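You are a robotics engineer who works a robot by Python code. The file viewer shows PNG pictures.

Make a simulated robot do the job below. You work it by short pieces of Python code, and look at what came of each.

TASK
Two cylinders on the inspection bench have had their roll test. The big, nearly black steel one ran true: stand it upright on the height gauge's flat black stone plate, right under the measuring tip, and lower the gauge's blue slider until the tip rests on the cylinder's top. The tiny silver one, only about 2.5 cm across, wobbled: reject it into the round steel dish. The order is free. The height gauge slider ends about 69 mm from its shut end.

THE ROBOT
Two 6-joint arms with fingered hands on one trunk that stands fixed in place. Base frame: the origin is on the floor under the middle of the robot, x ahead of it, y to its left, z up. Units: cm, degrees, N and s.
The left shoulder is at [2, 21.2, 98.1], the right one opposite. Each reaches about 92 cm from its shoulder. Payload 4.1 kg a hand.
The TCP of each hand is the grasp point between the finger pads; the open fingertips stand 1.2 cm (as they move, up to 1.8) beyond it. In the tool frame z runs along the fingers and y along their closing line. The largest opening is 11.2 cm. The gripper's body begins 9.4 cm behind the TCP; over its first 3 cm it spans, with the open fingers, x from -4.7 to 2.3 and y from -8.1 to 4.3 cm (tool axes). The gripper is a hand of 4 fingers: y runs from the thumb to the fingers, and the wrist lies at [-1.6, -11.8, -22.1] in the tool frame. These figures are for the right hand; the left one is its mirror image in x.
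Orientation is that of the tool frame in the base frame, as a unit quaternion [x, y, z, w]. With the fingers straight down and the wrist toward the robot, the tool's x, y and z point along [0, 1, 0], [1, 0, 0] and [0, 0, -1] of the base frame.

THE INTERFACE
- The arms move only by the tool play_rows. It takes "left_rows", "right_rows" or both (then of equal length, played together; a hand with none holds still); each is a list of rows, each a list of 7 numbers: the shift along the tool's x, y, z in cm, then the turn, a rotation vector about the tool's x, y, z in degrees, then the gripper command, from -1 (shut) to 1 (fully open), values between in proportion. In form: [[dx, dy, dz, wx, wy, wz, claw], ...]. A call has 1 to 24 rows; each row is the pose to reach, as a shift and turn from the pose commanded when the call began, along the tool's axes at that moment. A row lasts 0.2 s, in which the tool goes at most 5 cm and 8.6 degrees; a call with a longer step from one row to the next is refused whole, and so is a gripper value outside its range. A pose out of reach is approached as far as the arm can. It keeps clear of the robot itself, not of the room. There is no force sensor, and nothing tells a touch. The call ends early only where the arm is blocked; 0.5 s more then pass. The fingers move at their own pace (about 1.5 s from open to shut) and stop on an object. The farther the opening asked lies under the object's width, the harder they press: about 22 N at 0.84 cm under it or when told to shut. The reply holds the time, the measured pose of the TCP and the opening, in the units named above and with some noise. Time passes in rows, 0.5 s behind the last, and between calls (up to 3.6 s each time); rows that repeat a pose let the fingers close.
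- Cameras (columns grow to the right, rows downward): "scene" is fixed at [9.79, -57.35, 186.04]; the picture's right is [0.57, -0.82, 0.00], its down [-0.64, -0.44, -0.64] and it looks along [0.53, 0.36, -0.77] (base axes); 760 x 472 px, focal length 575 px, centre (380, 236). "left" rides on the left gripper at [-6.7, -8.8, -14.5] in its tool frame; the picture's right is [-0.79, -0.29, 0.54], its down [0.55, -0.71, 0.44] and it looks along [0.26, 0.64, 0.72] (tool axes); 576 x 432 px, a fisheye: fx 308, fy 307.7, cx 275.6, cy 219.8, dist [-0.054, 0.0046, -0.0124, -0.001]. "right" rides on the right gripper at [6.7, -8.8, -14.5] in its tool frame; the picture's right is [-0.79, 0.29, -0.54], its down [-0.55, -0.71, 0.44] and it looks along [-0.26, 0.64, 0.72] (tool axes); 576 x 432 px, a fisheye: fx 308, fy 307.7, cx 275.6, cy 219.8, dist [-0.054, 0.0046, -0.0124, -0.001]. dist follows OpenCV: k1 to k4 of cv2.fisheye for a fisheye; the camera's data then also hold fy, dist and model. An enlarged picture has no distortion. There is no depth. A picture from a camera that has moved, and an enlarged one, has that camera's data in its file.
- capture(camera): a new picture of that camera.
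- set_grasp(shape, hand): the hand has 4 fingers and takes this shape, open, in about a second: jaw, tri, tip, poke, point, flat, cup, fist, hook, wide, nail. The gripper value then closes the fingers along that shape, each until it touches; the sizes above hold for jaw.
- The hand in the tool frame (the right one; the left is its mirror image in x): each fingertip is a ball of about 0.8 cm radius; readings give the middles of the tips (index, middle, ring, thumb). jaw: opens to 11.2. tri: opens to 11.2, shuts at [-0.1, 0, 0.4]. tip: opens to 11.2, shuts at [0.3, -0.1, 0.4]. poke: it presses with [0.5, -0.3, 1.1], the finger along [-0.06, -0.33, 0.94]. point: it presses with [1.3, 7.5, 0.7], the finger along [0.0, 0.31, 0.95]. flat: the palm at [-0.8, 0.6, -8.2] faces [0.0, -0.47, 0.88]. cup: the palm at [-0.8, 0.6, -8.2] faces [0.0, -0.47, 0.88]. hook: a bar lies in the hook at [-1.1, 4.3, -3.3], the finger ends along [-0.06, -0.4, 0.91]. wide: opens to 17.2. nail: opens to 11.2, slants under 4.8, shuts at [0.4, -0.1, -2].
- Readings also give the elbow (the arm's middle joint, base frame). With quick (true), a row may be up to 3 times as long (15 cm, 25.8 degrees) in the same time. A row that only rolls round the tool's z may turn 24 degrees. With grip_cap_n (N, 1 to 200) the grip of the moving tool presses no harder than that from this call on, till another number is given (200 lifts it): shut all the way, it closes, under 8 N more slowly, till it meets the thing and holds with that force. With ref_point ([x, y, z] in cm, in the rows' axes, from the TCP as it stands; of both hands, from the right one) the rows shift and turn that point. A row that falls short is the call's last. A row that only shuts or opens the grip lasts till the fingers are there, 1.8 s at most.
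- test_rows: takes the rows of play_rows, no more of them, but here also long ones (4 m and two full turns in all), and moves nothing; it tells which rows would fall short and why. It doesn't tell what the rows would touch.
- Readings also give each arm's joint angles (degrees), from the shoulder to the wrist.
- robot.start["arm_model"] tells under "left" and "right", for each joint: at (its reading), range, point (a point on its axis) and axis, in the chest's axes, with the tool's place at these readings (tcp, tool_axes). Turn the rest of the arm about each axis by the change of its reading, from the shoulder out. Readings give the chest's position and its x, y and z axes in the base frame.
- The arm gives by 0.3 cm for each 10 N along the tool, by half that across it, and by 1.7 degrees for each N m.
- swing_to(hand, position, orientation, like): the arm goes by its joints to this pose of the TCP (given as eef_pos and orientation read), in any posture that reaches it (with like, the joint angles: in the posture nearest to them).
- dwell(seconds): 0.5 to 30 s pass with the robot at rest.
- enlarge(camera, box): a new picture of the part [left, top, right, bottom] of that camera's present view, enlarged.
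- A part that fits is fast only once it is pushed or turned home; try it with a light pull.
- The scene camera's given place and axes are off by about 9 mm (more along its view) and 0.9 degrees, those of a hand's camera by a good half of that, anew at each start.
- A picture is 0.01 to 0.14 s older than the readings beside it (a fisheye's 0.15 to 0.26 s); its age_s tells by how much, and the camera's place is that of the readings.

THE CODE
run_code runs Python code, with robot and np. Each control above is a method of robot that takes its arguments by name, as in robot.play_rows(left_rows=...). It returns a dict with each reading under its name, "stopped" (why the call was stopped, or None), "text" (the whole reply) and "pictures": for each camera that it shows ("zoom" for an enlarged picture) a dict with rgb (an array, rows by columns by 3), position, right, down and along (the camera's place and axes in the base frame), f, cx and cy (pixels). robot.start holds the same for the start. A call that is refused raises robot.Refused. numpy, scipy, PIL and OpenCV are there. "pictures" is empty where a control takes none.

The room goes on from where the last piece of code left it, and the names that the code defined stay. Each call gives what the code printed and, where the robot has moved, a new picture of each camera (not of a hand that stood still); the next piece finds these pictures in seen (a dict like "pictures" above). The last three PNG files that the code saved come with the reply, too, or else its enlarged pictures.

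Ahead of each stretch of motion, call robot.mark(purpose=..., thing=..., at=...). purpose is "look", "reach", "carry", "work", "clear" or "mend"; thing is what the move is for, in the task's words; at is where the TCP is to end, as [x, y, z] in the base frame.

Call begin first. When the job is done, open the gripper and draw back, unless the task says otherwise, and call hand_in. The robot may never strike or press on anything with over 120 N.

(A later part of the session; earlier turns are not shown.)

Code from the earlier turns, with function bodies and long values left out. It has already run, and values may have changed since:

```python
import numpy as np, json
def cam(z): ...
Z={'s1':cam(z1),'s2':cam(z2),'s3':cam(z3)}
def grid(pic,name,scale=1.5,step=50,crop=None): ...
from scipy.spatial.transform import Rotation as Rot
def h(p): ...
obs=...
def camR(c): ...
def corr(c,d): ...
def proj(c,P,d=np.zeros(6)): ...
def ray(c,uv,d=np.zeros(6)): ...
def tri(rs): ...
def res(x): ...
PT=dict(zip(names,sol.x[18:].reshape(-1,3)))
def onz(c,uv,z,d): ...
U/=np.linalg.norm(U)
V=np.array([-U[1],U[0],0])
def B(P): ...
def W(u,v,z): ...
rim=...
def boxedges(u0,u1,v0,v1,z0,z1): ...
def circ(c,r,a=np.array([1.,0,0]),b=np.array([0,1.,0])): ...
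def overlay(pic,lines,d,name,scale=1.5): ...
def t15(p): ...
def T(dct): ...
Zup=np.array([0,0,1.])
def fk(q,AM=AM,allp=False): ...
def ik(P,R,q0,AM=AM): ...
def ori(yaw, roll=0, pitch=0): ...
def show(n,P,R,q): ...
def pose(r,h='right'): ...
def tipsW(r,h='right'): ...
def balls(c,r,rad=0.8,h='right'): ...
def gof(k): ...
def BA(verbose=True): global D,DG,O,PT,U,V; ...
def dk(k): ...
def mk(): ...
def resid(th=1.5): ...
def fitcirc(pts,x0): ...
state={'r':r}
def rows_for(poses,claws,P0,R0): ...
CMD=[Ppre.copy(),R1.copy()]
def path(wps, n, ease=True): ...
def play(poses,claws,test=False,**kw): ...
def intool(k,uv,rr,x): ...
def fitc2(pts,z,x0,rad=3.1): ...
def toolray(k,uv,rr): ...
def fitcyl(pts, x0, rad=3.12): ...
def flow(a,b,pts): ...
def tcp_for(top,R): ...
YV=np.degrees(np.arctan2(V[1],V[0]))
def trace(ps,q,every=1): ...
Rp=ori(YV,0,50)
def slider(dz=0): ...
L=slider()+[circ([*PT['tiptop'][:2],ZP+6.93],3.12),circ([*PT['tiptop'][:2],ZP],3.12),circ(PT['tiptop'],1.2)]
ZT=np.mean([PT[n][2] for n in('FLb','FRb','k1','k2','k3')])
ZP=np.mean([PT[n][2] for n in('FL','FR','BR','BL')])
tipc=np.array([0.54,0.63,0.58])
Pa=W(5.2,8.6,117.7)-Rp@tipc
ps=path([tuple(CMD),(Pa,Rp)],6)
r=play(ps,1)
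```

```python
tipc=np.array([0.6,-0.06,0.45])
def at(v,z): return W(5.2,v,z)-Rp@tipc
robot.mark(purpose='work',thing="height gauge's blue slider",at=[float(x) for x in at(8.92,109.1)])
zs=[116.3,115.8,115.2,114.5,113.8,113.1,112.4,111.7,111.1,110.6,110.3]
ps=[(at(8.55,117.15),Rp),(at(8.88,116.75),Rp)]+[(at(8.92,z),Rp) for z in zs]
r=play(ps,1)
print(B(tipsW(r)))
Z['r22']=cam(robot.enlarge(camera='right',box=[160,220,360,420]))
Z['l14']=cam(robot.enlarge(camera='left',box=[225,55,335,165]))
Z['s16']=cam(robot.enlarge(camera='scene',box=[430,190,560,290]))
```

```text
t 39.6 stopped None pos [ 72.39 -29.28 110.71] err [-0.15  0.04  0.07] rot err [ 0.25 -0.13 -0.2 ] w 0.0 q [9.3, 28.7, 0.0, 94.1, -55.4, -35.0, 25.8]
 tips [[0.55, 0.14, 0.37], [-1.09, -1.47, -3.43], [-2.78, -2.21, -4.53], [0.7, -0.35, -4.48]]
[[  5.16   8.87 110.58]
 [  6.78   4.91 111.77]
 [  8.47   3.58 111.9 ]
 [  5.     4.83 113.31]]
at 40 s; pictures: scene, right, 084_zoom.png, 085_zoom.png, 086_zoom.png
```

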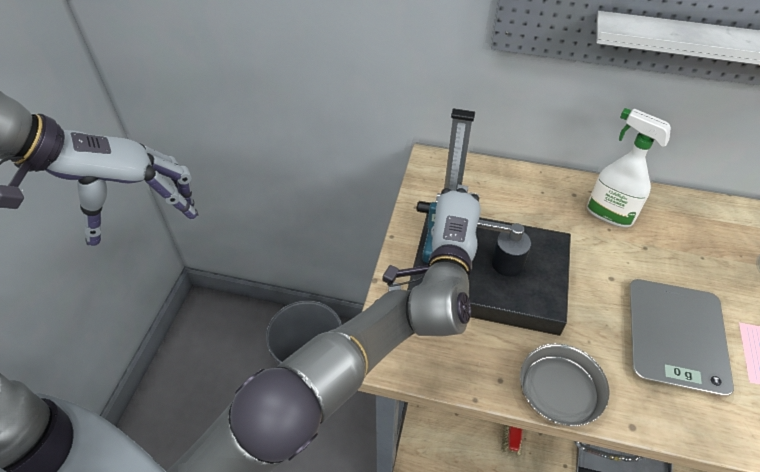

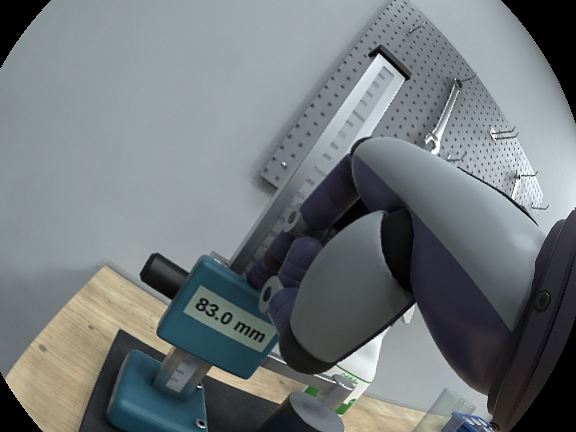

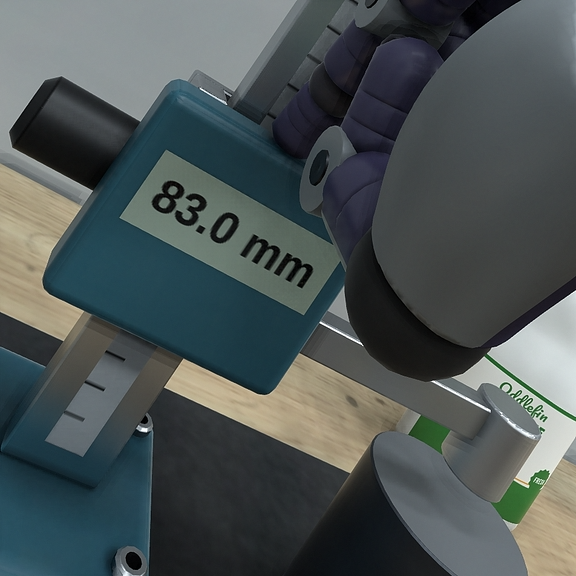

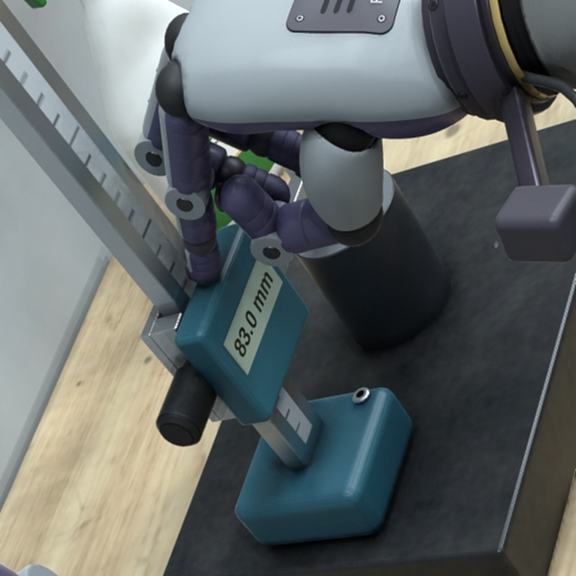

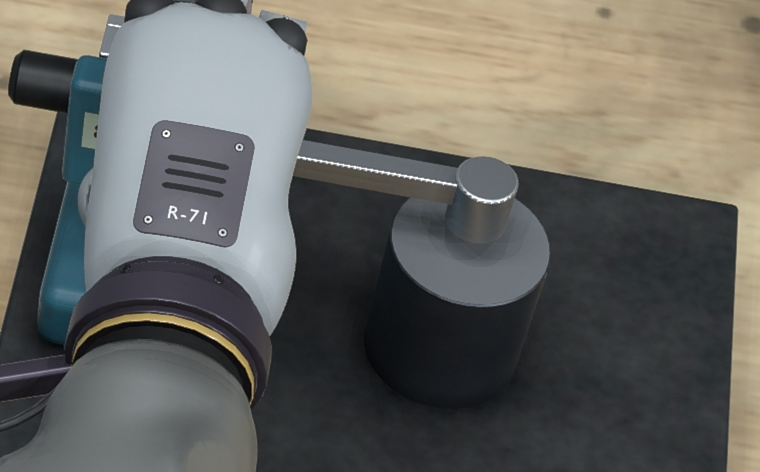

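```python
robot.mark(purpose='work',thing="height gauge's blue slider",at=[float(x) for x in at(8.92,108.65)])
ps=[(at(8.92,z),Rp) for z in (110.0,109.65,109.3,109.05,108.85,108.72,108.65)]
r=play(ps,1)
print(B(tipsW(r)))
Z['r23']=cam(robot.enlarge(camera='right',box=[160,232,360,432]))
Z['s17']=cam(robot.enlarge(camera='scene',box=[470,210,560,285]))
```

```text
t 41.5 stopped None pos [ 72.49 -29.26 109.27] err [-0.05  0.06  0.28] rot err [ 0.25 -0.32 -0.13] w 0.0 q [9.6, 29.5, 0.0, 95.3, -53.5, -36.6, 23.3]
 tips [[0.64, -0.02, 0.33], [-1.09, -1.47, -3.43], [-2.78, -2.21, -4.53], [0.75, -0.37, -4.5]]
[[  5.09   8.83 109.05]
 [  6.8    5.01 110.32]
 [  8.49   3.68 110.45]
 [  4.97   4.89 111.86]]
at 41 s; pictures: scene, right, 089_zoom.png, 090_zoom.png
```

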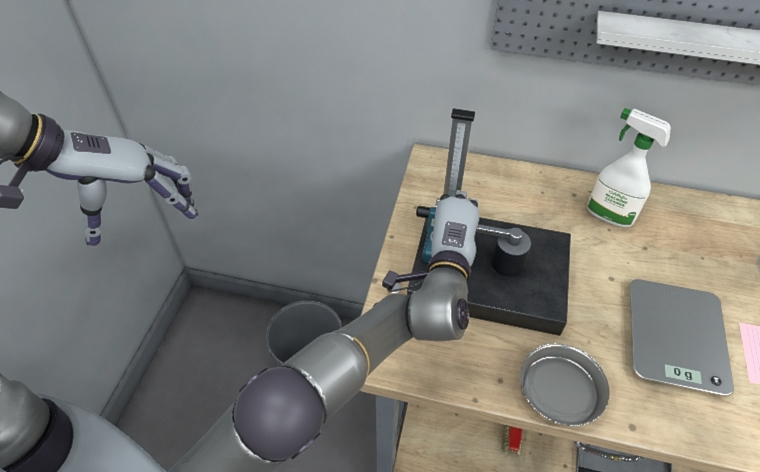

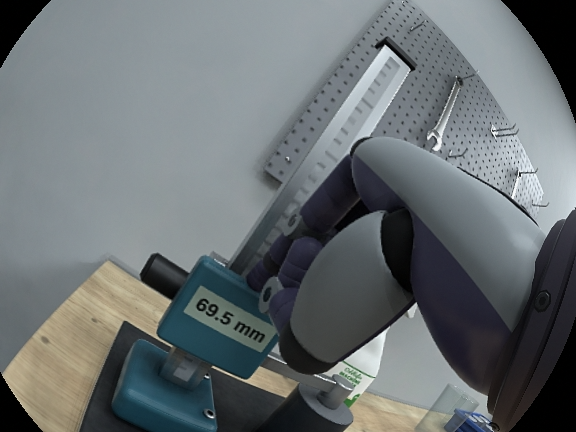

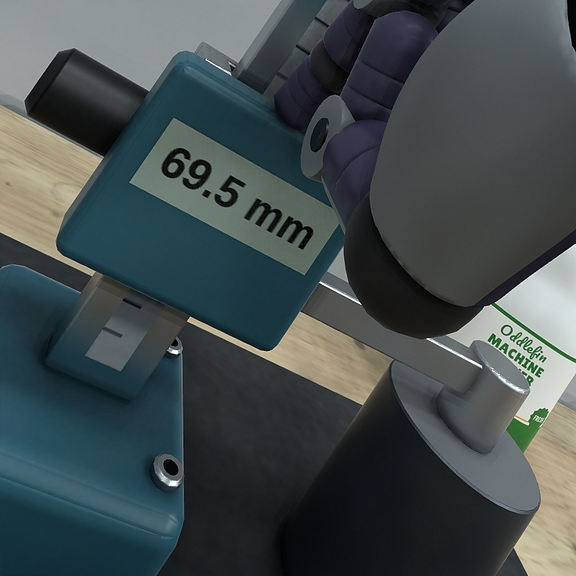

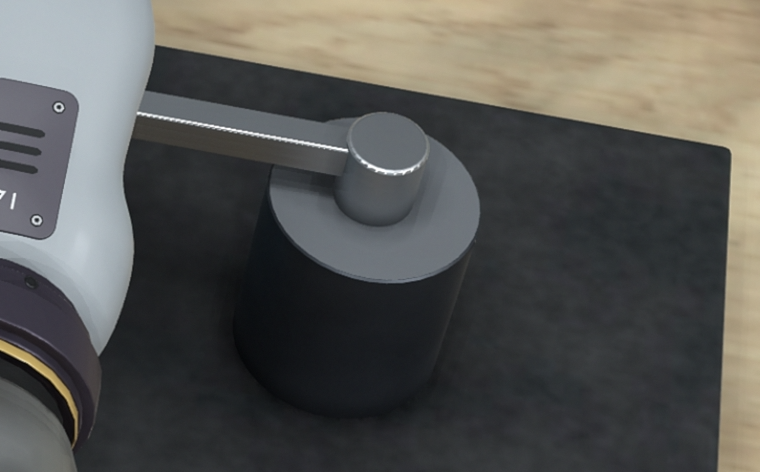

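```python
robot.mark(purpose='work',thing="height gauge's blue slider",at=[float(x) for x in at(8.92,108.45)])
r=play([(at(8.92,z),Rp) for z in (108.55,108.45)],1)
print(B(tipsW(r)))
Z['r24']=cam(robot.enlarge(camera='right',box=[280,352,370,432]))
```

```text
t 42.4 stopped None pos [ 72.54 -29.34 109.33] err [ 0.   -0.02  0.54] rot err [ 0.26 -0.39  0.04] w 0.0 q [9.7, 29.6, 0.0, 95.3, -53.3, -36.7, 23.0]
 tips [[0.58, 0.1, 0.24], [-1.09, -1.47, -3.43], [-2.78, -2.21, -4.53], [0.75, -0.37, -4.5]]
[[  5.24   8.86 109.26]
 [  6.91   5.02 110.38]
 [  8.6    3.7  110.5 ]
 [  5.07   4.9  111.91]]
at 42 s; pictures: scene, 093_zoom.png
```

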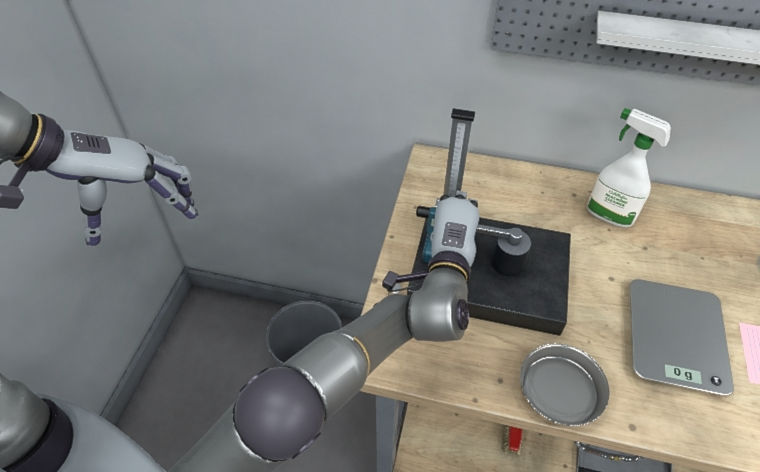

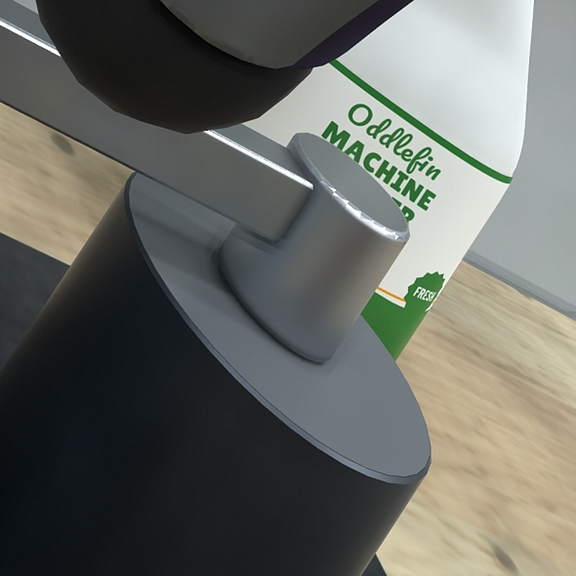

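```python
Z['r25']=cam(robot.enlarge(camera='right',box=[170,270,290,370]))
Pw=at(2.0,111.5)
qw=show('withdrawn',Pw,Rp,r['right_joint angles'])
SM=PT['small'].copy();print(SM,B(SM))
for yw in (YV+5,YV+15):
  for rl in (-15,-25):
    Rs=ori(yw,rl)
    qh=show('hover %.0f %d'%(yw,rl),W(-5.5,-2.5,101.5),Rs,[0,30,0,90,-10,25,-10])
    qg=show('   grasp',W(-2.87,1.6,91.5),Rs,qh)
    for yd in (0,-20): show('   dish',W(30.1,-11.7,92),ori(yd,rl),qg)
Rs=ori(YV+12,-20);Ph=W(-5.5,-2.5,101.5);qh,e=ik(Ph,Rs,[0,30,0,90,-10,25,-10]);print(qh)
for s in np.linspace(0,1,11):
    q=qw*(1-s)+qh*s;P,R,pts=fk(q,allp=True);print(B(P),R[:,2],'knuckle',B(P+R@[-2,4.5,-4]),'cam',B(P+R@[6.7,-8.8,-14.5]))
```

```text
withdrawn [ 13.49  19.36   0.   105.84 -57.99 -39.04  25.83] err0.00 elbow [ 17.33 -36.28 128.7 ] wrist [ 43.87 -42.42 117.01] z [ 0.71  0.28 -0.64]
[ 62.82 -23.85  92.22] [-2.87  1.6  92.22]
hover 27 -15 [-12.81  19.65   0.   104.61 -46.98  26.04  11.64] err0.00 elbow [ 17.55 -29.48 131.1 ] wrist [ 45.62 -24.49 123.3 ] z [ 0.12 -0.23 -0.97]
   grasp [ -2.97  31.08   0.   106.78 -78.21  12.88  37.63] err0.00 elbow [ 24.3  -30.4  126.68] wrist [ 50.4  -25.43 113.31] z [ 0.12 -0.23 -0.97]
   dish [ 22.59  39.74   0.    61.86 -21.32  31.97 -21.31] err0.00 elbow [ 26.55 -39.81 119.3 ] wrist [ 50.8  -55.25 113.8 ] z [ 0.   -0.26 -0.97]
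   dish [ 20.5   39.4    0.    70.25 -52.97  32.31  25.03] err0.00 elbow [ 26.76 -38.96 119.78] wrist [ 52.92 -51.47 113.8 ] z [-0.09 -0.24 -0.97]
hover 27 -25 [-12.98  18.61   0.   113.17 -77.74  25.91  36.34] err0.00 elbow [ 16.93 -29.66 131.33] wrist [ 43.96 -21.17 122.26] z [ 0.19 -0.38 -0.91]
   grasp [  -1.89   30.91    0.    111.36 -113.06   19.15   65.61] err0.00 elbow [ 24.23 -30.82 126.6 ] wrist [ 48.74 -22.1  112.26] z [ 0.19 -0.38 -0.91]
   dish [ 22.2   36.03   0.    79.03 -58.07  20.42   9.61] err0.00 elbow [ 24.99 -39.6  121.15] wrist [ 50.8  -51.54 112.75] z [ 0.   -0.42 -0.91]
   dish [ 19.29  39.42   0.    76.29 -73.7   34.91  39.97] err0.00 elbow [ 26.96 -38.47 119.95] wrist [ 54.2  -47.97 112.76] z [-0.14 -0.4  -0.91]
hover 37 -15 [-11.83  20.15   0.    99.26 -27.01  27.07 -16.03] err0.00 elbow [ 17.9  -29.62 130.89] wrist [ 46.08 -26.62 123.3 ] z [ 0.15 -0.21 -0.97]
   grasp [ -5.12  31.96   0.    99.53 -35.02  13.9  -11.69] err0.00 elbow [ 24.7  -29.45 126.66] wrist [ 50.86 -27.56 113.3 ] z [ 0.15 -0.21 -0.97]
   dish [ 22.59  39.74   0.    61.86 -21.32  31.97 -21.31] err0.00 elbow [ 26.55 -39.81 119.3 ] wrist [ 50.8  -55.25 113.8 ] z [ 0.   -0.26 -0.97]
   dish [ 20.5   39.4    0.    70.25 -52.97  32.31  25.03] err0.00 elbow [ 26.76 -38.96 119.78] wrist [ 52.92 -51.47 113.8 ] z [-0.09 -0.24 -0.97]
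hover 37 -25 [-11.61  17.56   0.   112.39 -65.82  19.25  16.45] err0.00 elbow [ 16.4  -30.21 131.42] wrist [ 43.86 -23.64 122.25] z [ 0.25 -0.34 -0.91]
   grasp [   1.76   30.01    0.    110.64 -119.73    9.63   61.95] err0.00 elbow [ 23.76 -32.25 126.44] wrist [ 48.65 -24.57 112.26] z [ 0.25 -0.34 -0.91]
   dish [ 22.2   36.03   0.    79.03 -58.07  20.42   9.61] err0.00 elbow [ 24.99 -39.6  121.15] wrist [ 50.8  -51.54 112.75] z [ 0.   -0.42 -0.91]
   dish [ 19.29  39.42   0.    76.29 -73.7   34.91  39.97] err0.00 elbow [ 26.96 -38.47 119.95] wrist [ 54.2  -47.97 112.76] z [-0.14 -0.4  -0.91]
[-12.5   18.68   0.   107.51 -50.76  22.51   7.11]
[  5.8    1.69 111.84] [ 0.71  0.28 -0.64] knuckle [  7.8    1.52 117.85] cam [ -0.93 -15.06 114.41]
[  4.71   2.3  110.41] [ 0.67  0.24 -0.7 ] knuckle [  6.52   2.6  116.48] cam [ -2.25 -14.14 114.11]
[  3.59   2.67 109.03] [ 0.63  0.19 -0.76] knuckle [  5.19   3.45 115.11] cam [ -3.59 -13.4  113.81]
[  2.43   2.79 107.7 ] [ 0.58  0.14 -0.8 ] knuckle [  3.82   4.07 113.76] cam [ -4.97 -12.83 113.53]
[  1.25   2.67 106.45] [ 0.53  0.08 -0.85] knuckle [  2.41   4.45 112.43] cam [ -6.36 -12.43 113.27]
[  0.07   2.33 105.3 ] [ 0.47  0.03 -0.88] knuckle [  0.99   4.6  111.15] cam [ -7.77 -12.2  113.05]
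[ -1.11   1.76 104.26] [ 0.41 -0.03 -0.91] knuckle [ -0.43   4.52 109.93] cam [ -9.18 -12.14 112.88]
[ -2.26   0.98 103.34] [ 0.36 -0.09 -0.93] knuckle [ -1.85   4.22 108.78] cam [-10.58 -12.24 112.76]
[ -3.38  -0.   102.57] [ 0.3  -0.15 -0.94] knuckle [ -3.25   3.69 107.73] cam [-11.97 -12.5  112.71]
[ -4.47  -1.17 101.95] [ 0.24 -0.22 -0.94] knuckle [ -4.61   2.95 106.78] cam [-13.35 -12.9  112.73]
[ -5.5  -2.5 101.5] [ 0.19 -0.29 -0.94] knuckle [ -5.93   2.01 105.94] cam [-14.7  -13.43 112.83]
at 42 s; pictures: 095_zoom.png
```

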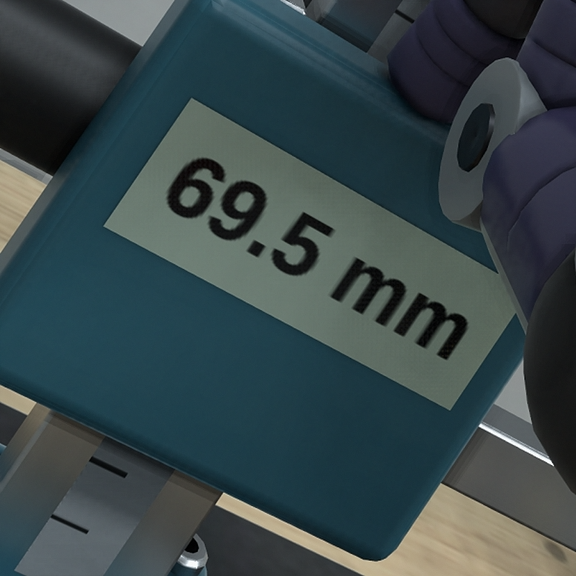

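```python
Pw=at(1.0,111.6)
robot.mark(purpose='clear',thing="height gauge's blue slider",at=[float(x) for x in Pw])
ps=path([tuple(CMD),(at(8.4,110.4),Rp),(Pw,Rp)],7)
r=play(ps,1)
Rs=ori(YV+17,-12);Ph=W(-5.0,-2.5,101.0);qh,e=ik(Ph,Rs,[0,30,0,90,-10,25,-10]);print(qh)
if r['stopped'] is None:
    robot.mark(purpose='reach',thing='tiny silver cylinder',at=[float(x) for x in W(-2.87,1.6,91.5)])
    r=robot.swing_to(hand='right',position=[float(x) for x in Ph],orientation=[float(x) for x in Rot.from_matrix(Rs).as_quat()],like=[float(x) for x in qh])
    CMD[0],CMD[1]=Ph.copy(),Rs.copy();print(r['stopped'],r['right_eef_pos'],Ph,r['right_joint angles'])
    if r['stopped'] is None:
        r=robot.set_grasp(shape='tri',hand='right');print(r['right_gripper_width'],r['right_fingertips'])
        Z['r26']=cam(robot.enlarge(camera='right',box=[100,150,400,432]))
        Z['l15']=cam(robot.enlarge(camera='left',box=[270,80,390,210]))
        Z['s18']=cam(robot.enlarge(camera='scene',box=[330,200,480,320]))
```

```text
t 44.3 stopped None pos [ 65.44 -32.27 111.99] err [ 0.26 -0.03  0.05] rot err [ 0.21 -0.1  -0.14] w 0.0 q [14.2, 18.4, 0.0, 107.0, -58.2, -39.7, 25.9]
 tips [[0.55, 0.01, 0.27], [-1.09, -1.47, -3.43], [-2.78, -2.21, -4.53], [0.75, -0.37, -4.5]]
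[ -9.92  21.72   0.    93.92 -15.36  30.91 -28.17]
None [58.26, -23.34, 101.09] [ 58.23 -23.38 101.  ] [-10.1, 21.6, 0.0, 94.4, -16.4, 30.5, -27.3]
10.26 [[1.13, 6.12, 0.4], [-1.13, 5.52, 0.55], [-2.78, -2.21, -4.53], [0.0, -5.95, 0.42]]
at 47 s; pictures: scene, right, 099_zoom.png, 100_zoom.png, 101_zoom.png
```

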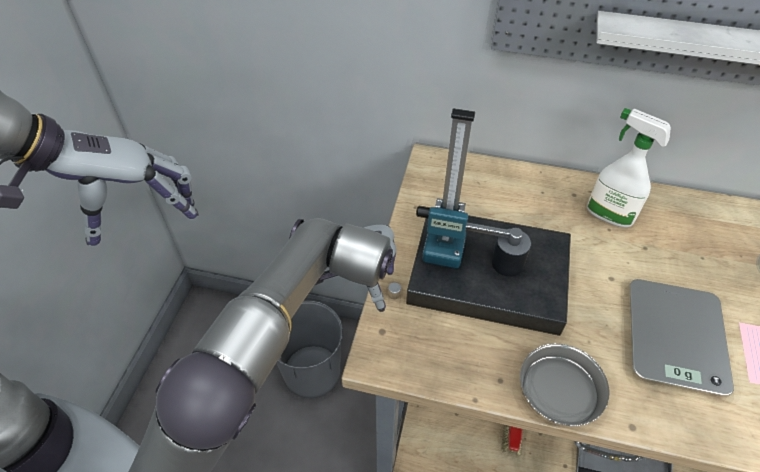

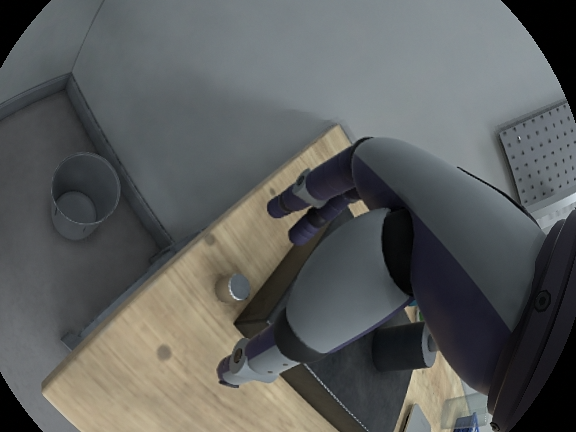

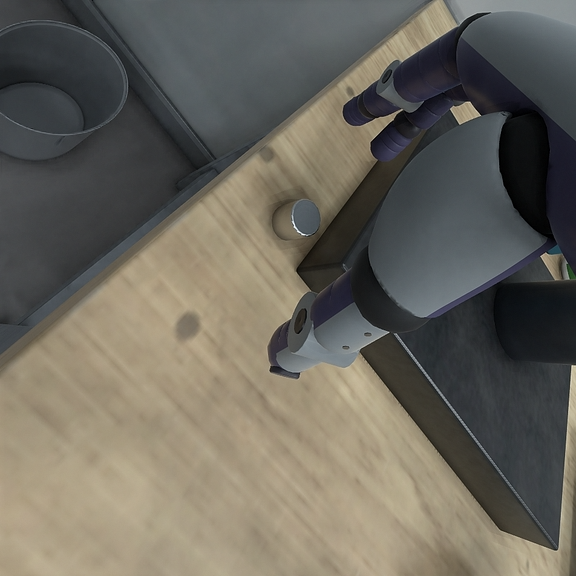

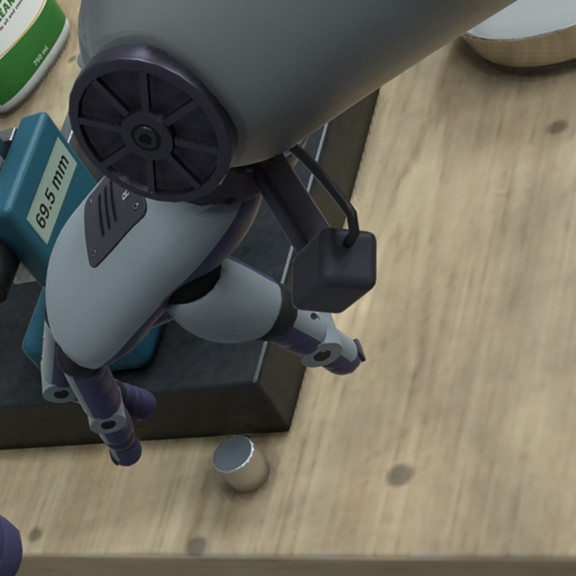

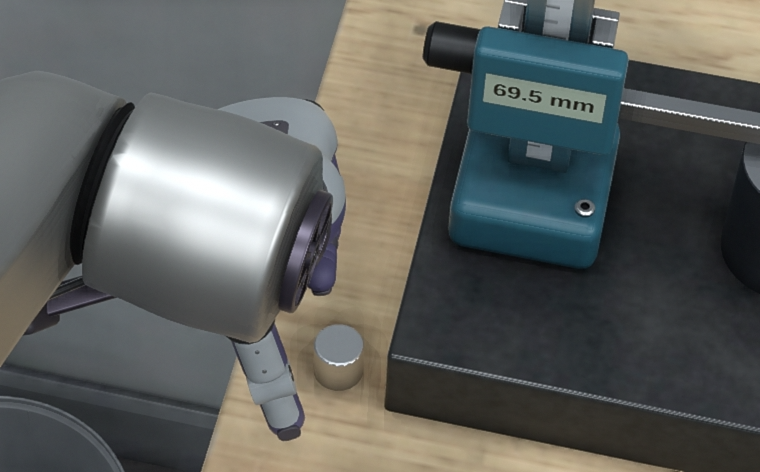

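```python
Z['r27']=cam(robot.enlarge(camera='right',box=[145,220,285,370]))
rpk={'right_eef_pos':[71.76,-29.61,117.66],'right_orientation':Rot.from_matrix(Rp).as_quat()}
for n,uv,x in [('rDIP',(437,177),-2.9),('r mid',(380,170),-3.0),('r near PIP',(335,155),-3.1),('mPIP',(232,227),0),('mDIP',(378,243),-1.1)]: print(n,intool('l13',t15(uv),rpk,x))
L=[circ(PT['small'],1.22),circ([*PT['small'][:2],ZT],1.22)]+boxedges(0,30,0,21.82,ZT,ZP)
overlay(Z['r27'],L,dk('r27'),'a.png',2)
```

```text
rDIP [-2.9  -0.5  -4.87]
r mid [-3.    0.81 -4.26]
r near PIP [-3.1   1.91 -3.99]
mPIP [ 0.    3.3  -3.81]
mDIP [-1.1   0.19 -4.17]
at 47 s; pictures: a.png
```

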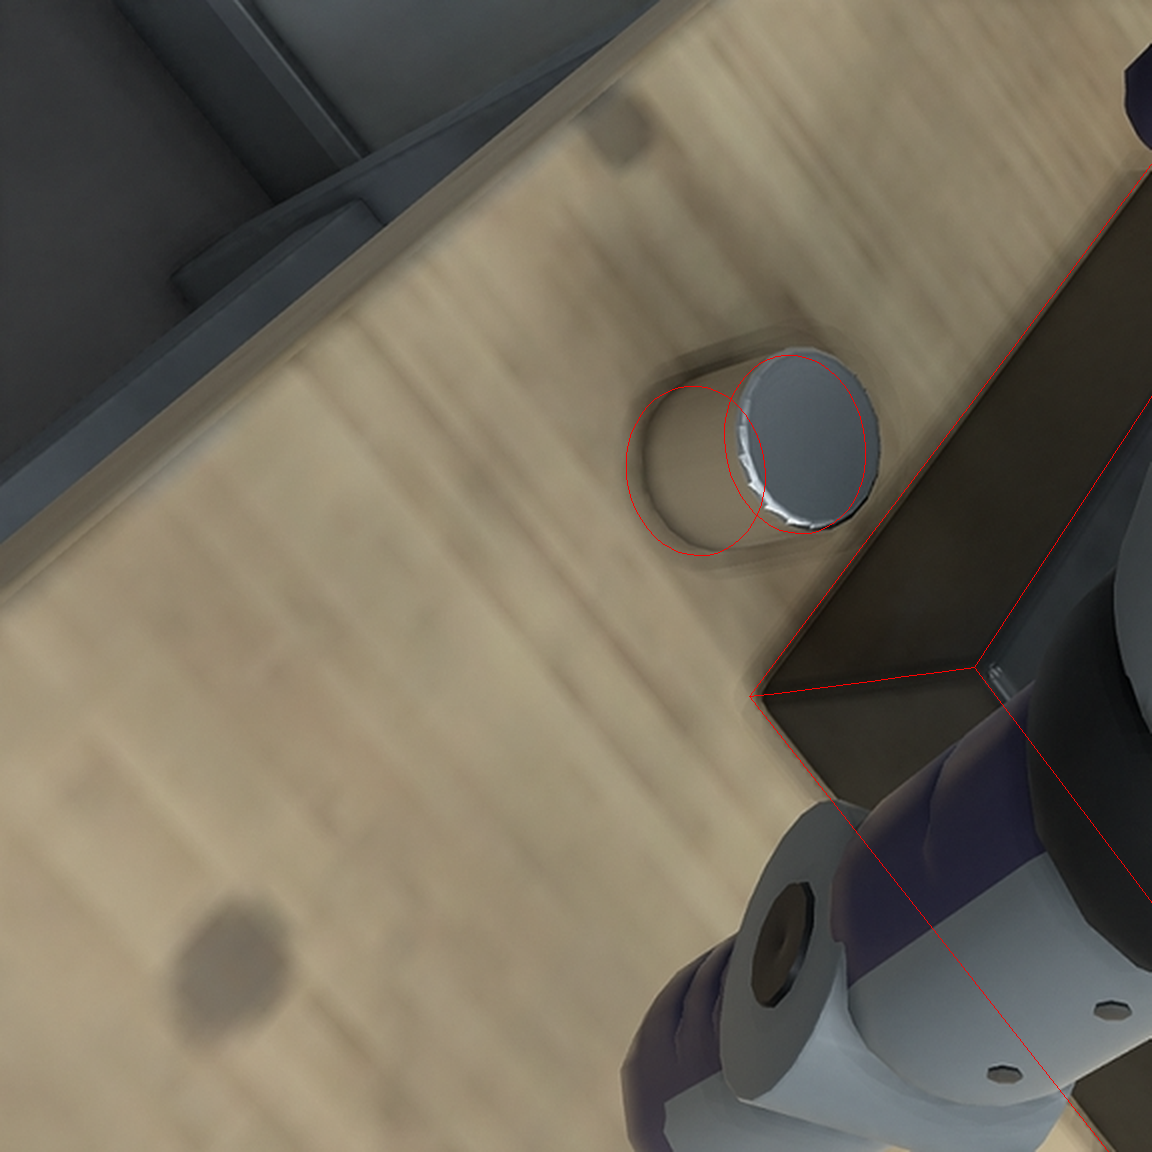

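```python
for n,p_ in dict(small=(808,438),FLb=(761,699),k2=(617,130),k3=(229,968)).items(): obs[n]['r27']=h(p_)
obs['small']['s18']=(338.5,344.5);obs['FR']['r26']=(557,549)
BA(False);resid(3)
ZT=np.mean([PT[n][2] for n in('FLb','FRb','k1','k2','k3')]);ZP=np.mean([PT[n][2] for n in('FL','FR','BR','BL')]);print(ZT,ZP,PT['small'],B(PT['small']))
yv=Rs[:,1];lf=np.cross(Zup,yv)
Gs=PT['small']+0.2*lf-0.1*yv;Gs[2]=ZT+1.75
wps=[tuple(CMD),(Gs+[0,0,5.5]-0.3*U,Rs),(Gs+[0,0,2.5],Rs),(Gs,Rs)]
ps=path(wps,10);trace(ps,r['right_joint angles'],3)
cl=[0.5,0.2,-0.05]+[-0.05]*7
t=play(ps,cl,test=True);print(t)
if t.startswith('every row'):
    robot.mark(purpose='reach',thing='tiny silver cylinder',at=[float(x) for x in Gs])
    r=play(ps,cl)
    print(B(tipsW(r)))
    Z['r28']=cam(robot.enlarge(camera='right',box=[190,200,350,370]))
    Z['l16']=cam(robot.enlarge(camera='left',box=[290,140,370,210]))
```

```text
[[-0.05  0.41 -0.91 -0.39 -0.28 -0.71]
 [ 0.28  0.01 -0.06 -0.23  0.17 -0.06]
 [ 0.58  0.12  1.04  0.32  0.28  0.15]] rms 0.5724114348735287 3.4054268434775135 yawV 21.700192995234023
dBL l2 [3.1  1.42] (29.25, 229.75)
89.83922349886524 94.64841246677506 [ 62.91 -23.83  92.21] [-2.87  1.64 92.21]
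0 [ -4.76  -1.91 100.72] [ -9.66  22.88   0.    92.49 -14.99  31.12 -28.74] dq 1 
3 [-3.56  1.01 98.44] [ -8.13  28.67   0.    86.73 -13.42  30.75 -31.33] dq 2 
6 [-3.03  1.49 94.31] [ -6.05  31.52   0.    89.57 -13.54  24.78 -32.31] dq 2 
9 [-3.03  1.48 91.59] [ -4.93  33.11   0.    92.35 -14.52  20.32 -31.91] dq 1 
every row is in reach
right fingertips at the last pose, as now bent (base frame): [[66.9, -19.0, 91.0], [68.1, -20.9, 91.3], [62.0, -26.4, 96.6], [57.9, -27.6, 91.3]]
t 49.8 stopped None pos [ 62.47 -23.82  91.58] err [-0.24 -0.08 -0.01] rot err [ 0.06 -0.02 -0.17] w 5.32 q [-4.9, 33.0, 0.0, 92.5, -14.4, 20.3, -31.9]
 tips [[0.88, 3.43, 0.46], [-1.07, 3.38, 0.41], [-2.67, -2.1, -4.49], [-0.01, -3.47, 0.3]]
[[-4.76  4.3  90.95]
 [-2.92  4.79 91.4 ]
 [-0.82 -0.3  96.52]
 [-1.97 -2.07 91.29]]
at 50 s; pictures: scene, right, 106_zoom.png, 107_zoom.png
```

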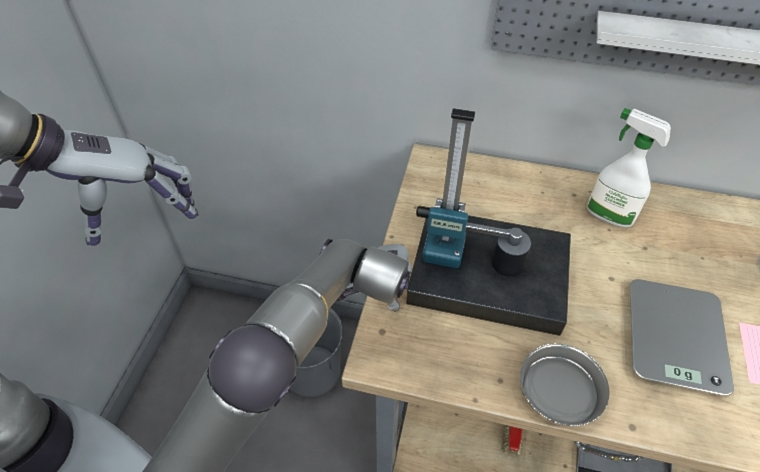

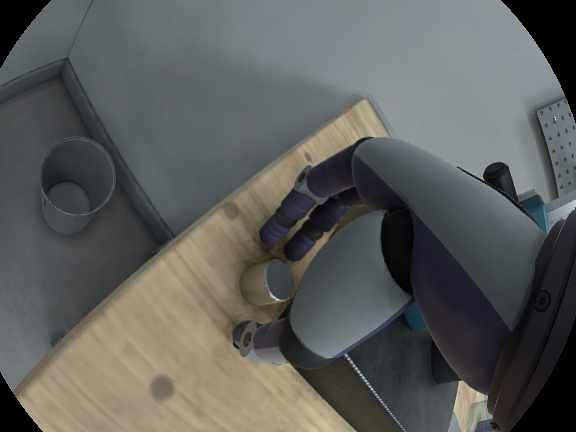

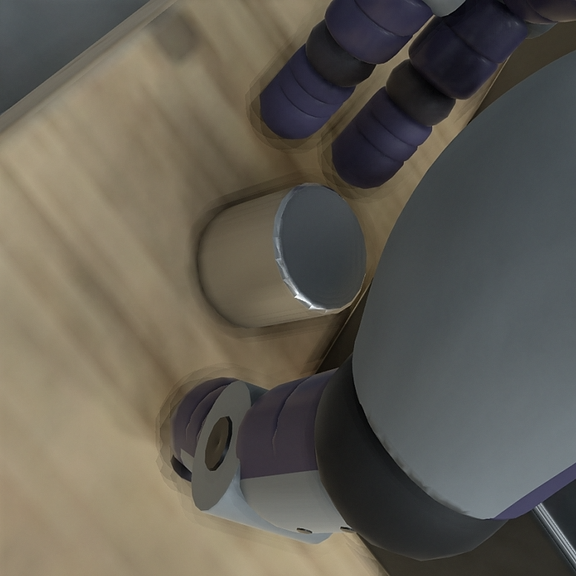

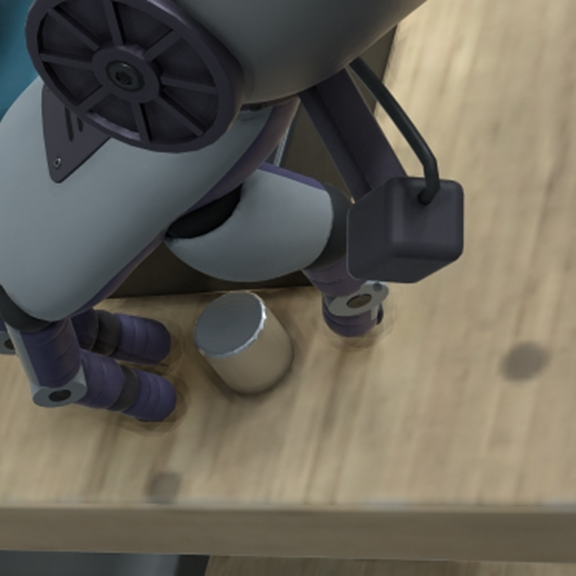

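```python
r=play([tuple(CMD)],-1,grip_cap_n=14)
print(B(tipsW(r)))
rs_=r
Z['r29']=cam(robot.enlarge(camera='right',box=[190,200,350,370]))
if 1.5<r['right_gripper_width']<3.2:
    robot.mark(purpose='carry',thing='tiny silver cylinder',at=[float(x) for x in W(30.1,-11.7,ZT+2.1)])
    Pl=Gs+[0,0,7.5]-2.5*V
    ps=path([tuple(CMD),(Gs+[0,0,3.0]-0.1*U-0.2*V,Rs),(Pl,Rs)],7)
    r=play(ps,-1)
    Z['r30']=cam(robot.enlarge(camera='right',box=[190,200,350,370]))
    Z['l17']=cam(robot.enlarge(camera='left',box=[290,120,380,210]))
```

```text
t 51.7 stopped None pos [ 62.48 -23.81  91.61] err [-0.23 -0.07  0.02] rot err [ 0.06 -0.02 -0.17] w 1.92 q [-4.9, 33.0, 0.0, 92.5, -14.4, 20.3, -31.9]
 tips [[0.66, 1.54, 0.52], [-1.09, 1.61, 0.45], [-2.75, -2.21, -4.63], [0.06, -2.02, 0.32]]
[[-4.    2.57 90.97]
 [-2.4   3.12 91.4 ]
 [-0.75 -0.38 96.71]
 [-2.46 -0.69 91.28]]
t 53.6 stopped None pos [ 60.38 -24.51  99.03] err [-0.01  0.15 -0.06] rot err [ 0.1   0.1  -0.02] w 1.79 q [-7.4, 25.8, 0.0, 89.6, -12.6, 30.6, -32.6]
 tips [[0.62, 1.48, 0.46], [-1.09, 1.61, 0.45], [-2.72, -2.41, -6.14], [0.02, -1.84, 0.3]]
at 54 s; pictures: scene, right, 110_zoom.png, 112_zoom.png, 113_zoom.png
```

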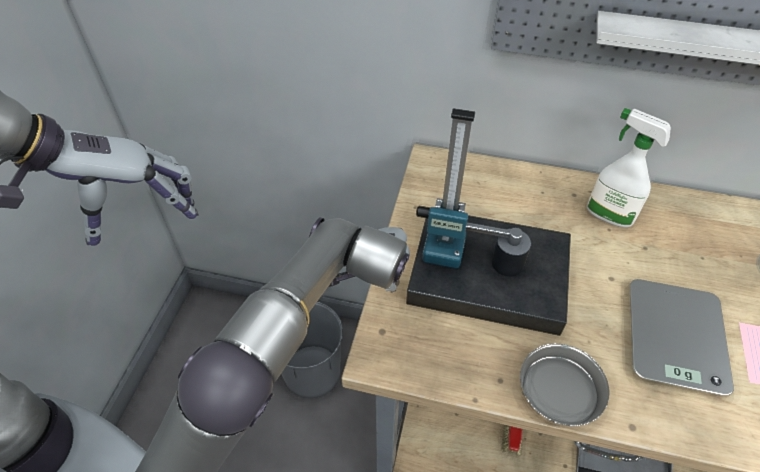

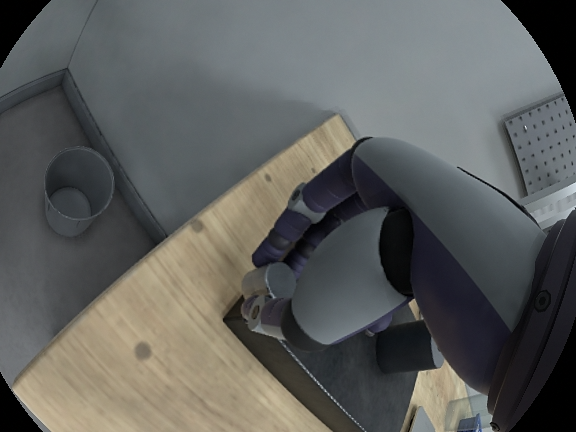

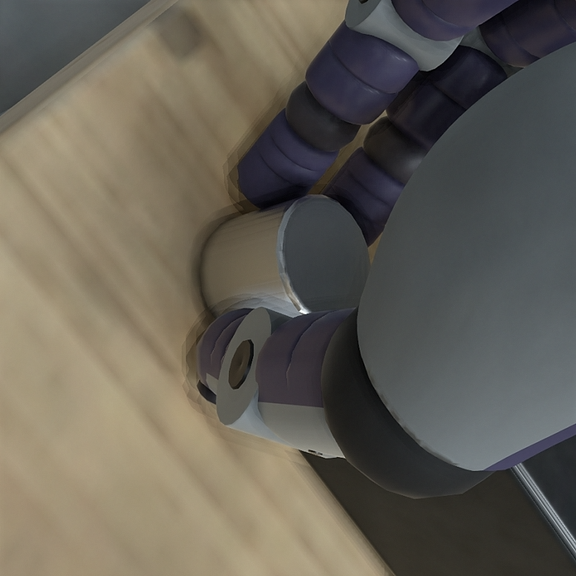

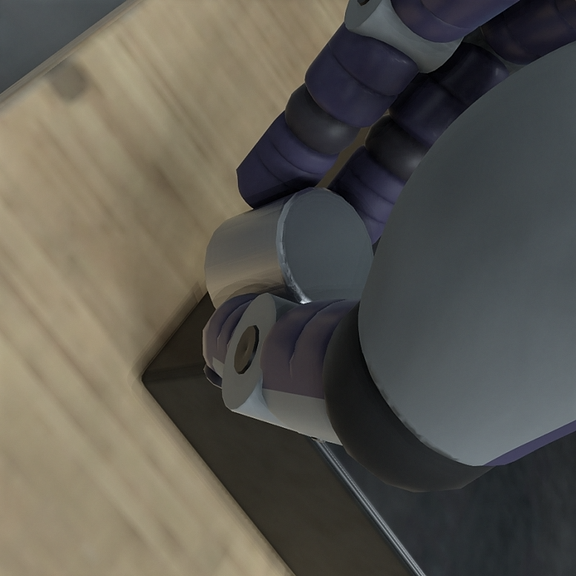

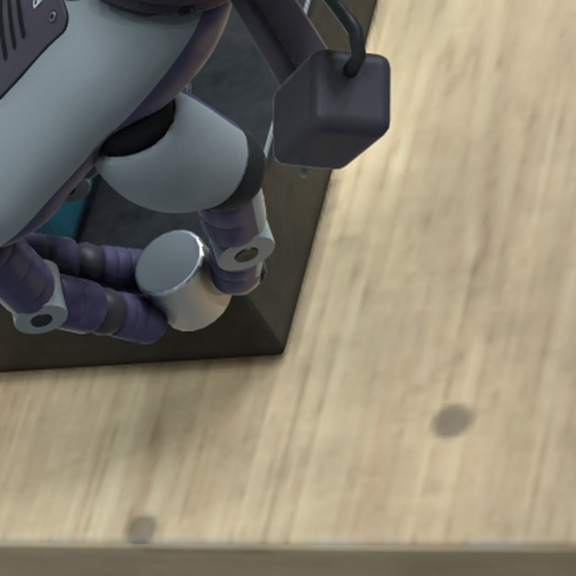

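```python
dish,e=fitcirc(rim,[62,-59,94,7]);print('rim',dish,e)
fl,e=fitcirc({'s2':[(443,320),(470,270),(520,254),(580,272),(620,310),(634,355)],'l2':[h(p) for p in[(748,290),(790,207),(880,148),(985,122),(1045,137)]]},[62,-59,90.2,6]);print('floor edge',fl,e)
Rd=ori(-3,-12)
Pdish=np.array([dish[0],dish[1],ZT+1.75+0.35])
wps=[tuple(CMD),(W(5,-6.5,99.8),ori(30,-12)),(W(20,-10.5,99.8),ori(9,-12)),(Pdish+[0,0,6]-1.2*U,ori(-2,-12)),(Pdish+[0,0,2],Rd),(Pdish,Rd)]
ps=path(wps,21);trace(ps,r['right_joint angles'],2)
print(play(ps,-1,test=True))
```

```text
rim [ 62.68 -59.41  93.73   7.45] 0.22581583107803027
floor edge [ 62.77 -59.41  90.79   6.35] 0.09908392001175237
0 [-2.39 -1.57 99.17] [ -6.62  24.98   0.    90.09 -12.39  30.68 -33.03] dq 1 
2 [-0.43 -3.21 99.43] [ -4.46  23.23   0.    91.   -12.08  30.8  -33.62] dq 1 
4 [ 2.5  -5.26 99.71] [ -1.28  21.49   0.    91.2  -11.79  31.2  -34.11] dq 2 
6 [ 6.47 -7.05 99.8 ] [  2.78  21.09   0.    89.29 -11.8   31.97 -33.96] dq 2 
8 [11.28 -8.51 99.8 ] [  7.11  22.19   0.    85.34 -13.48  32.92 -31.01] dq 2 
10 [16.47 -9.74 99.8 ] [ 11.22  24.67   0.    79.26 -15.99  34.61 -26.51] dq 3 
12 [ 21.62 -10.82  99.74] [ 15.03  28.5    0.    70.63 -17.4   37.72 -23.4 ] dq 5 
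14 [ 26.88 -11.56  98.86] [ 18.69  34.61   0.    58.87 -18.01  41.79 -21.39] dq 6 
16 [ 29.38 -11.74  97.18] [ 20.7   38.68   0.    53.07 -17.91  42.77 -21.08] dq 2 
18 [ 30.1  -11.73  93.88] [ 22.2   40.33   0.    55.9  -18.55  38.04 -20.23] dq 2 
20 [ 30.1  -11.73  91.94] [ 22.86  40.8    0.    58.8  -19.28  34.64 -19.44] dq 1 
every row is in reach
right fingertips at the last pose, as now bent (base frame): [[64.2, -58.9, 91.3], [64.2, -60.7, 91.8], [60.2, -60.6, 98.6], [60.9, -59.4, 91.7]]
at 54 s; pictures: scene
```

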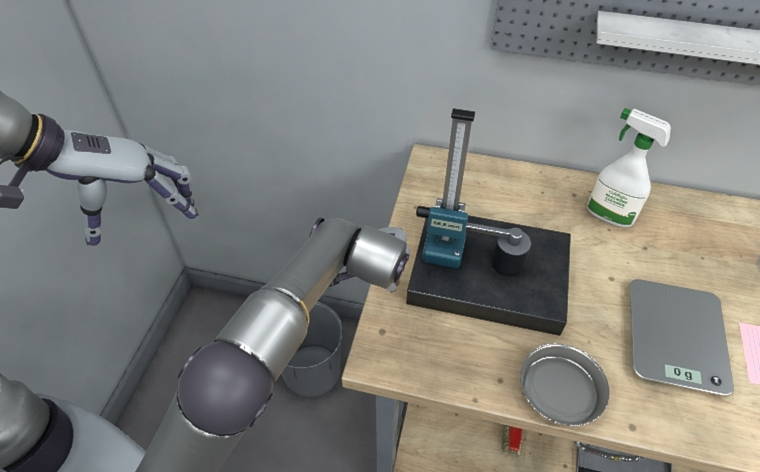

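```python
Pdish=np.array([62.7,-59.4,90.79+1.8])
wps=[tuple(CMD),(W(5,-6.5,99.8),ori(30,-12)),(W(20,-10.5,99.8),ori(9,-12)),(Pdish+[0,0,5.5]-1.2*U,ori(-2,-12)),(Pdish+[0,0,2],Rd),(Pdish,Rd)]
ps=path(wps,21)
robot.mark(purpose='carry',thing='tiny silver cylinder',at=[float(x) for x in Pdish])
r=play(ps,-1)
Z['r31']=cam(robot.enlarge(camera='right',box=[190,200,350,370]))
Z['r32']=cam(robot.enlarge(camera='right',box=[140,150,400,420]))
Z['s19']=cam(robot.enlarge(camera='scene',box=[500,320,630,440]))
```

```text
t 58.3 stopped None pos [ 62.75 -59.52  92.87] err [ 0.05 -0.12  0.28] rot err [-0.35 -0.46  0.12] w 1.78 q [22.6, 40.5, 0.0, 57.7, -19.0, 35.6, -20.0]
 tips [[0.71, 1.5, 0.4], [-1.09, 1.61, 0.45], [-2.72, -2.41, -6.14], [-0.12, -1.94, 0.33]]
at 58 s; pictures: scene, right, 118_zoom.png, 119_zoom.png, 120_zoom.png
```

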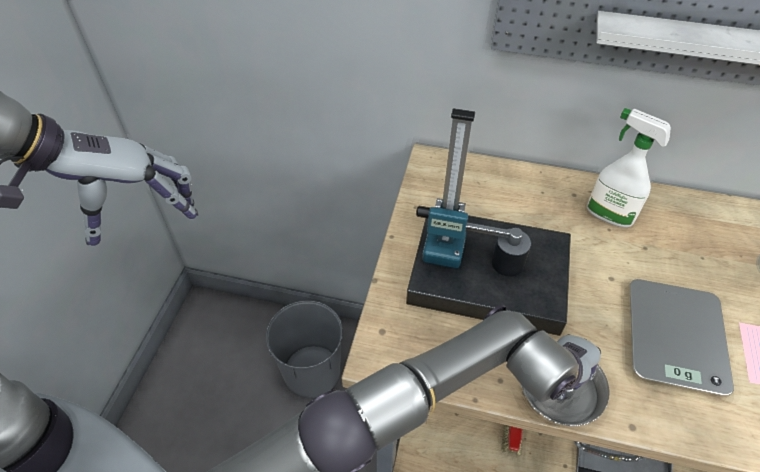

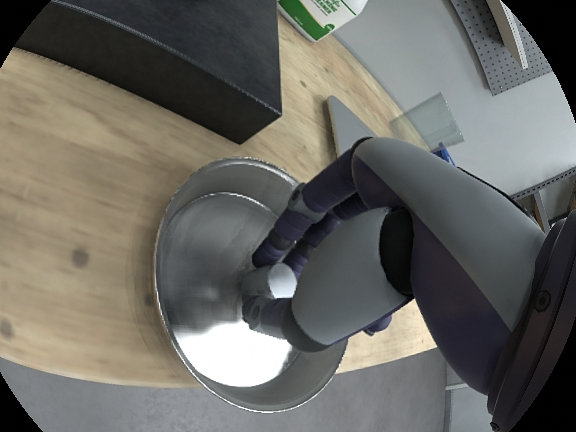

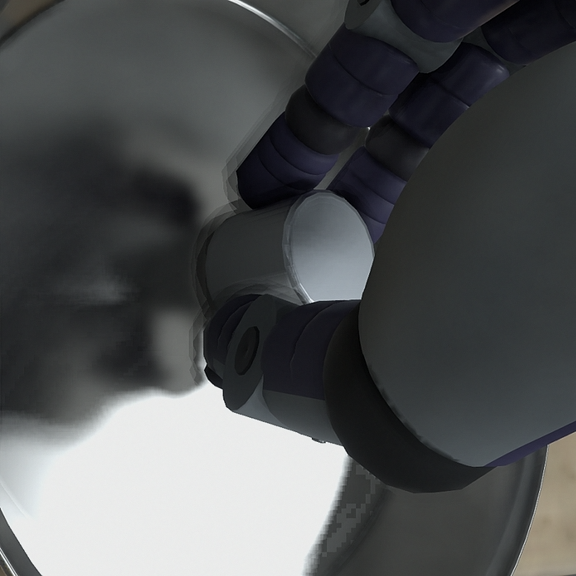

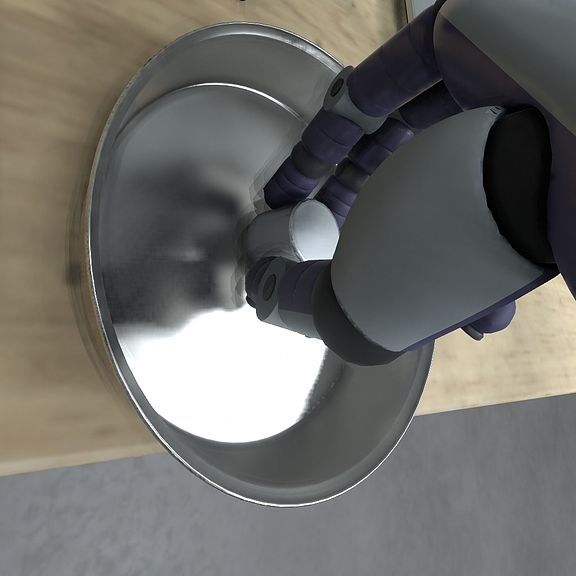

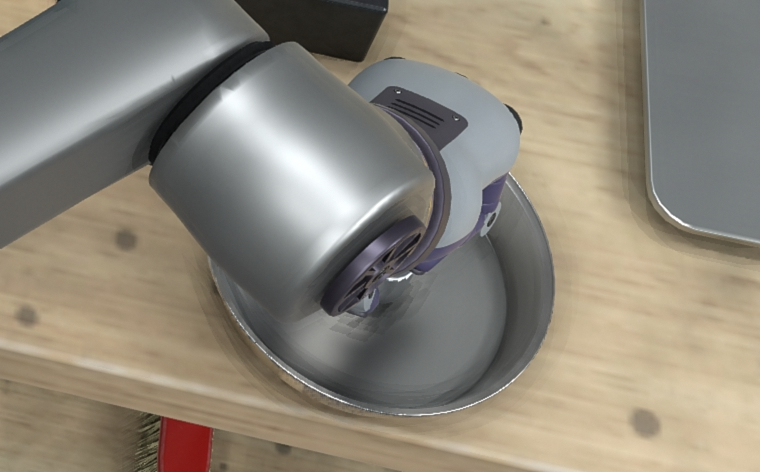

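```python
Pend=np.array([48.,-52.,112.])
robot.mark(purpose='clear',thing='tiny silver cylinder',at=[float(x) for x in Pend])
ps=path([tuple(CMD),(CMD[0]+[0,0,5.5],Rd),(CMD[0]+[-3,1.5,12],Rd),(Pend,Rd)],12)
trace(ps,r['right_joint angles'],3)
r=play([tuple(CMD)],-0.05)
if r['right_gripper_width']>4:
    r=play(ps,[-0.05]*4+[0.3,0.7]+[1]*6,grip_cap_n=200)
    Z['s20']=cam(robot.enlarge(camera='scene',box=[390,170,640,440]))
    Z['l18']=cam(robot.enlarge(camera='left',box=[235,40,435,200]))
    Z['s21']=cam(robot.enlarge(camera='scene',box=[410,195,550,290]))
```

```text
0 [ 30.11 -11.71  93.76] [ 22.23  40.39   0.    56.03 -18.59  37.84 -20.18] dq 2 
3 [ 29.74 -12.04 100.29] [ 19.95  39.42   0.    45.22 -17.07  49.76 -22.24] dq 4 
6 [ 25.48 -15.83 107.28] [ 16.71  26.43   0.    57.92 -19.84  51.05 -18.39] dq 5 
9 [ 20.13 -20.57 111.17] [ 13.55  12.77   0.    74.93 -23.55  49.1  -12.96] dq 5 
11 [ 17.79 -22.63 112.  ] [ 12.24   7.36   0.    82.03 -25.24  48.1  -10.44] dq 3 
t 60.0 stopped None pos [ 62.9  -59.49  92.87] err [ 0.2  -0.09  0.28] rot err [ 0.05 -0.39  0.11] w 5.88 q [22.7, 40.8, 0.0, 57.0, -18.2, 36.0, -20.5]
 tips [[1.04, 4.48, 0.54], [-1.08, 3.44, 0.41], [-2.66, -2.13, -4.56], [-0.05, -3.55, 0.26]]
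t 62.9 stopped None pos [ 48.01 -52.08 111.94] err [ 0.01 -0.08 -0.06] rot err [-0.02 -0.14  0.08] w 10.75 q [12.4, 7.4, 0.0, 81.8, -24.9, 48.0, -10.9]
 tips [[1.2, 6.3, 0.46], [-1.12, 6.38, 0.38], [-2.72, -2.15, -4.5], [0.06, -6.41, 0.21]]
at 63 s; pictures: scene, right, 124_zoom.png, 125_zoom.png, 126_zoom.png
```

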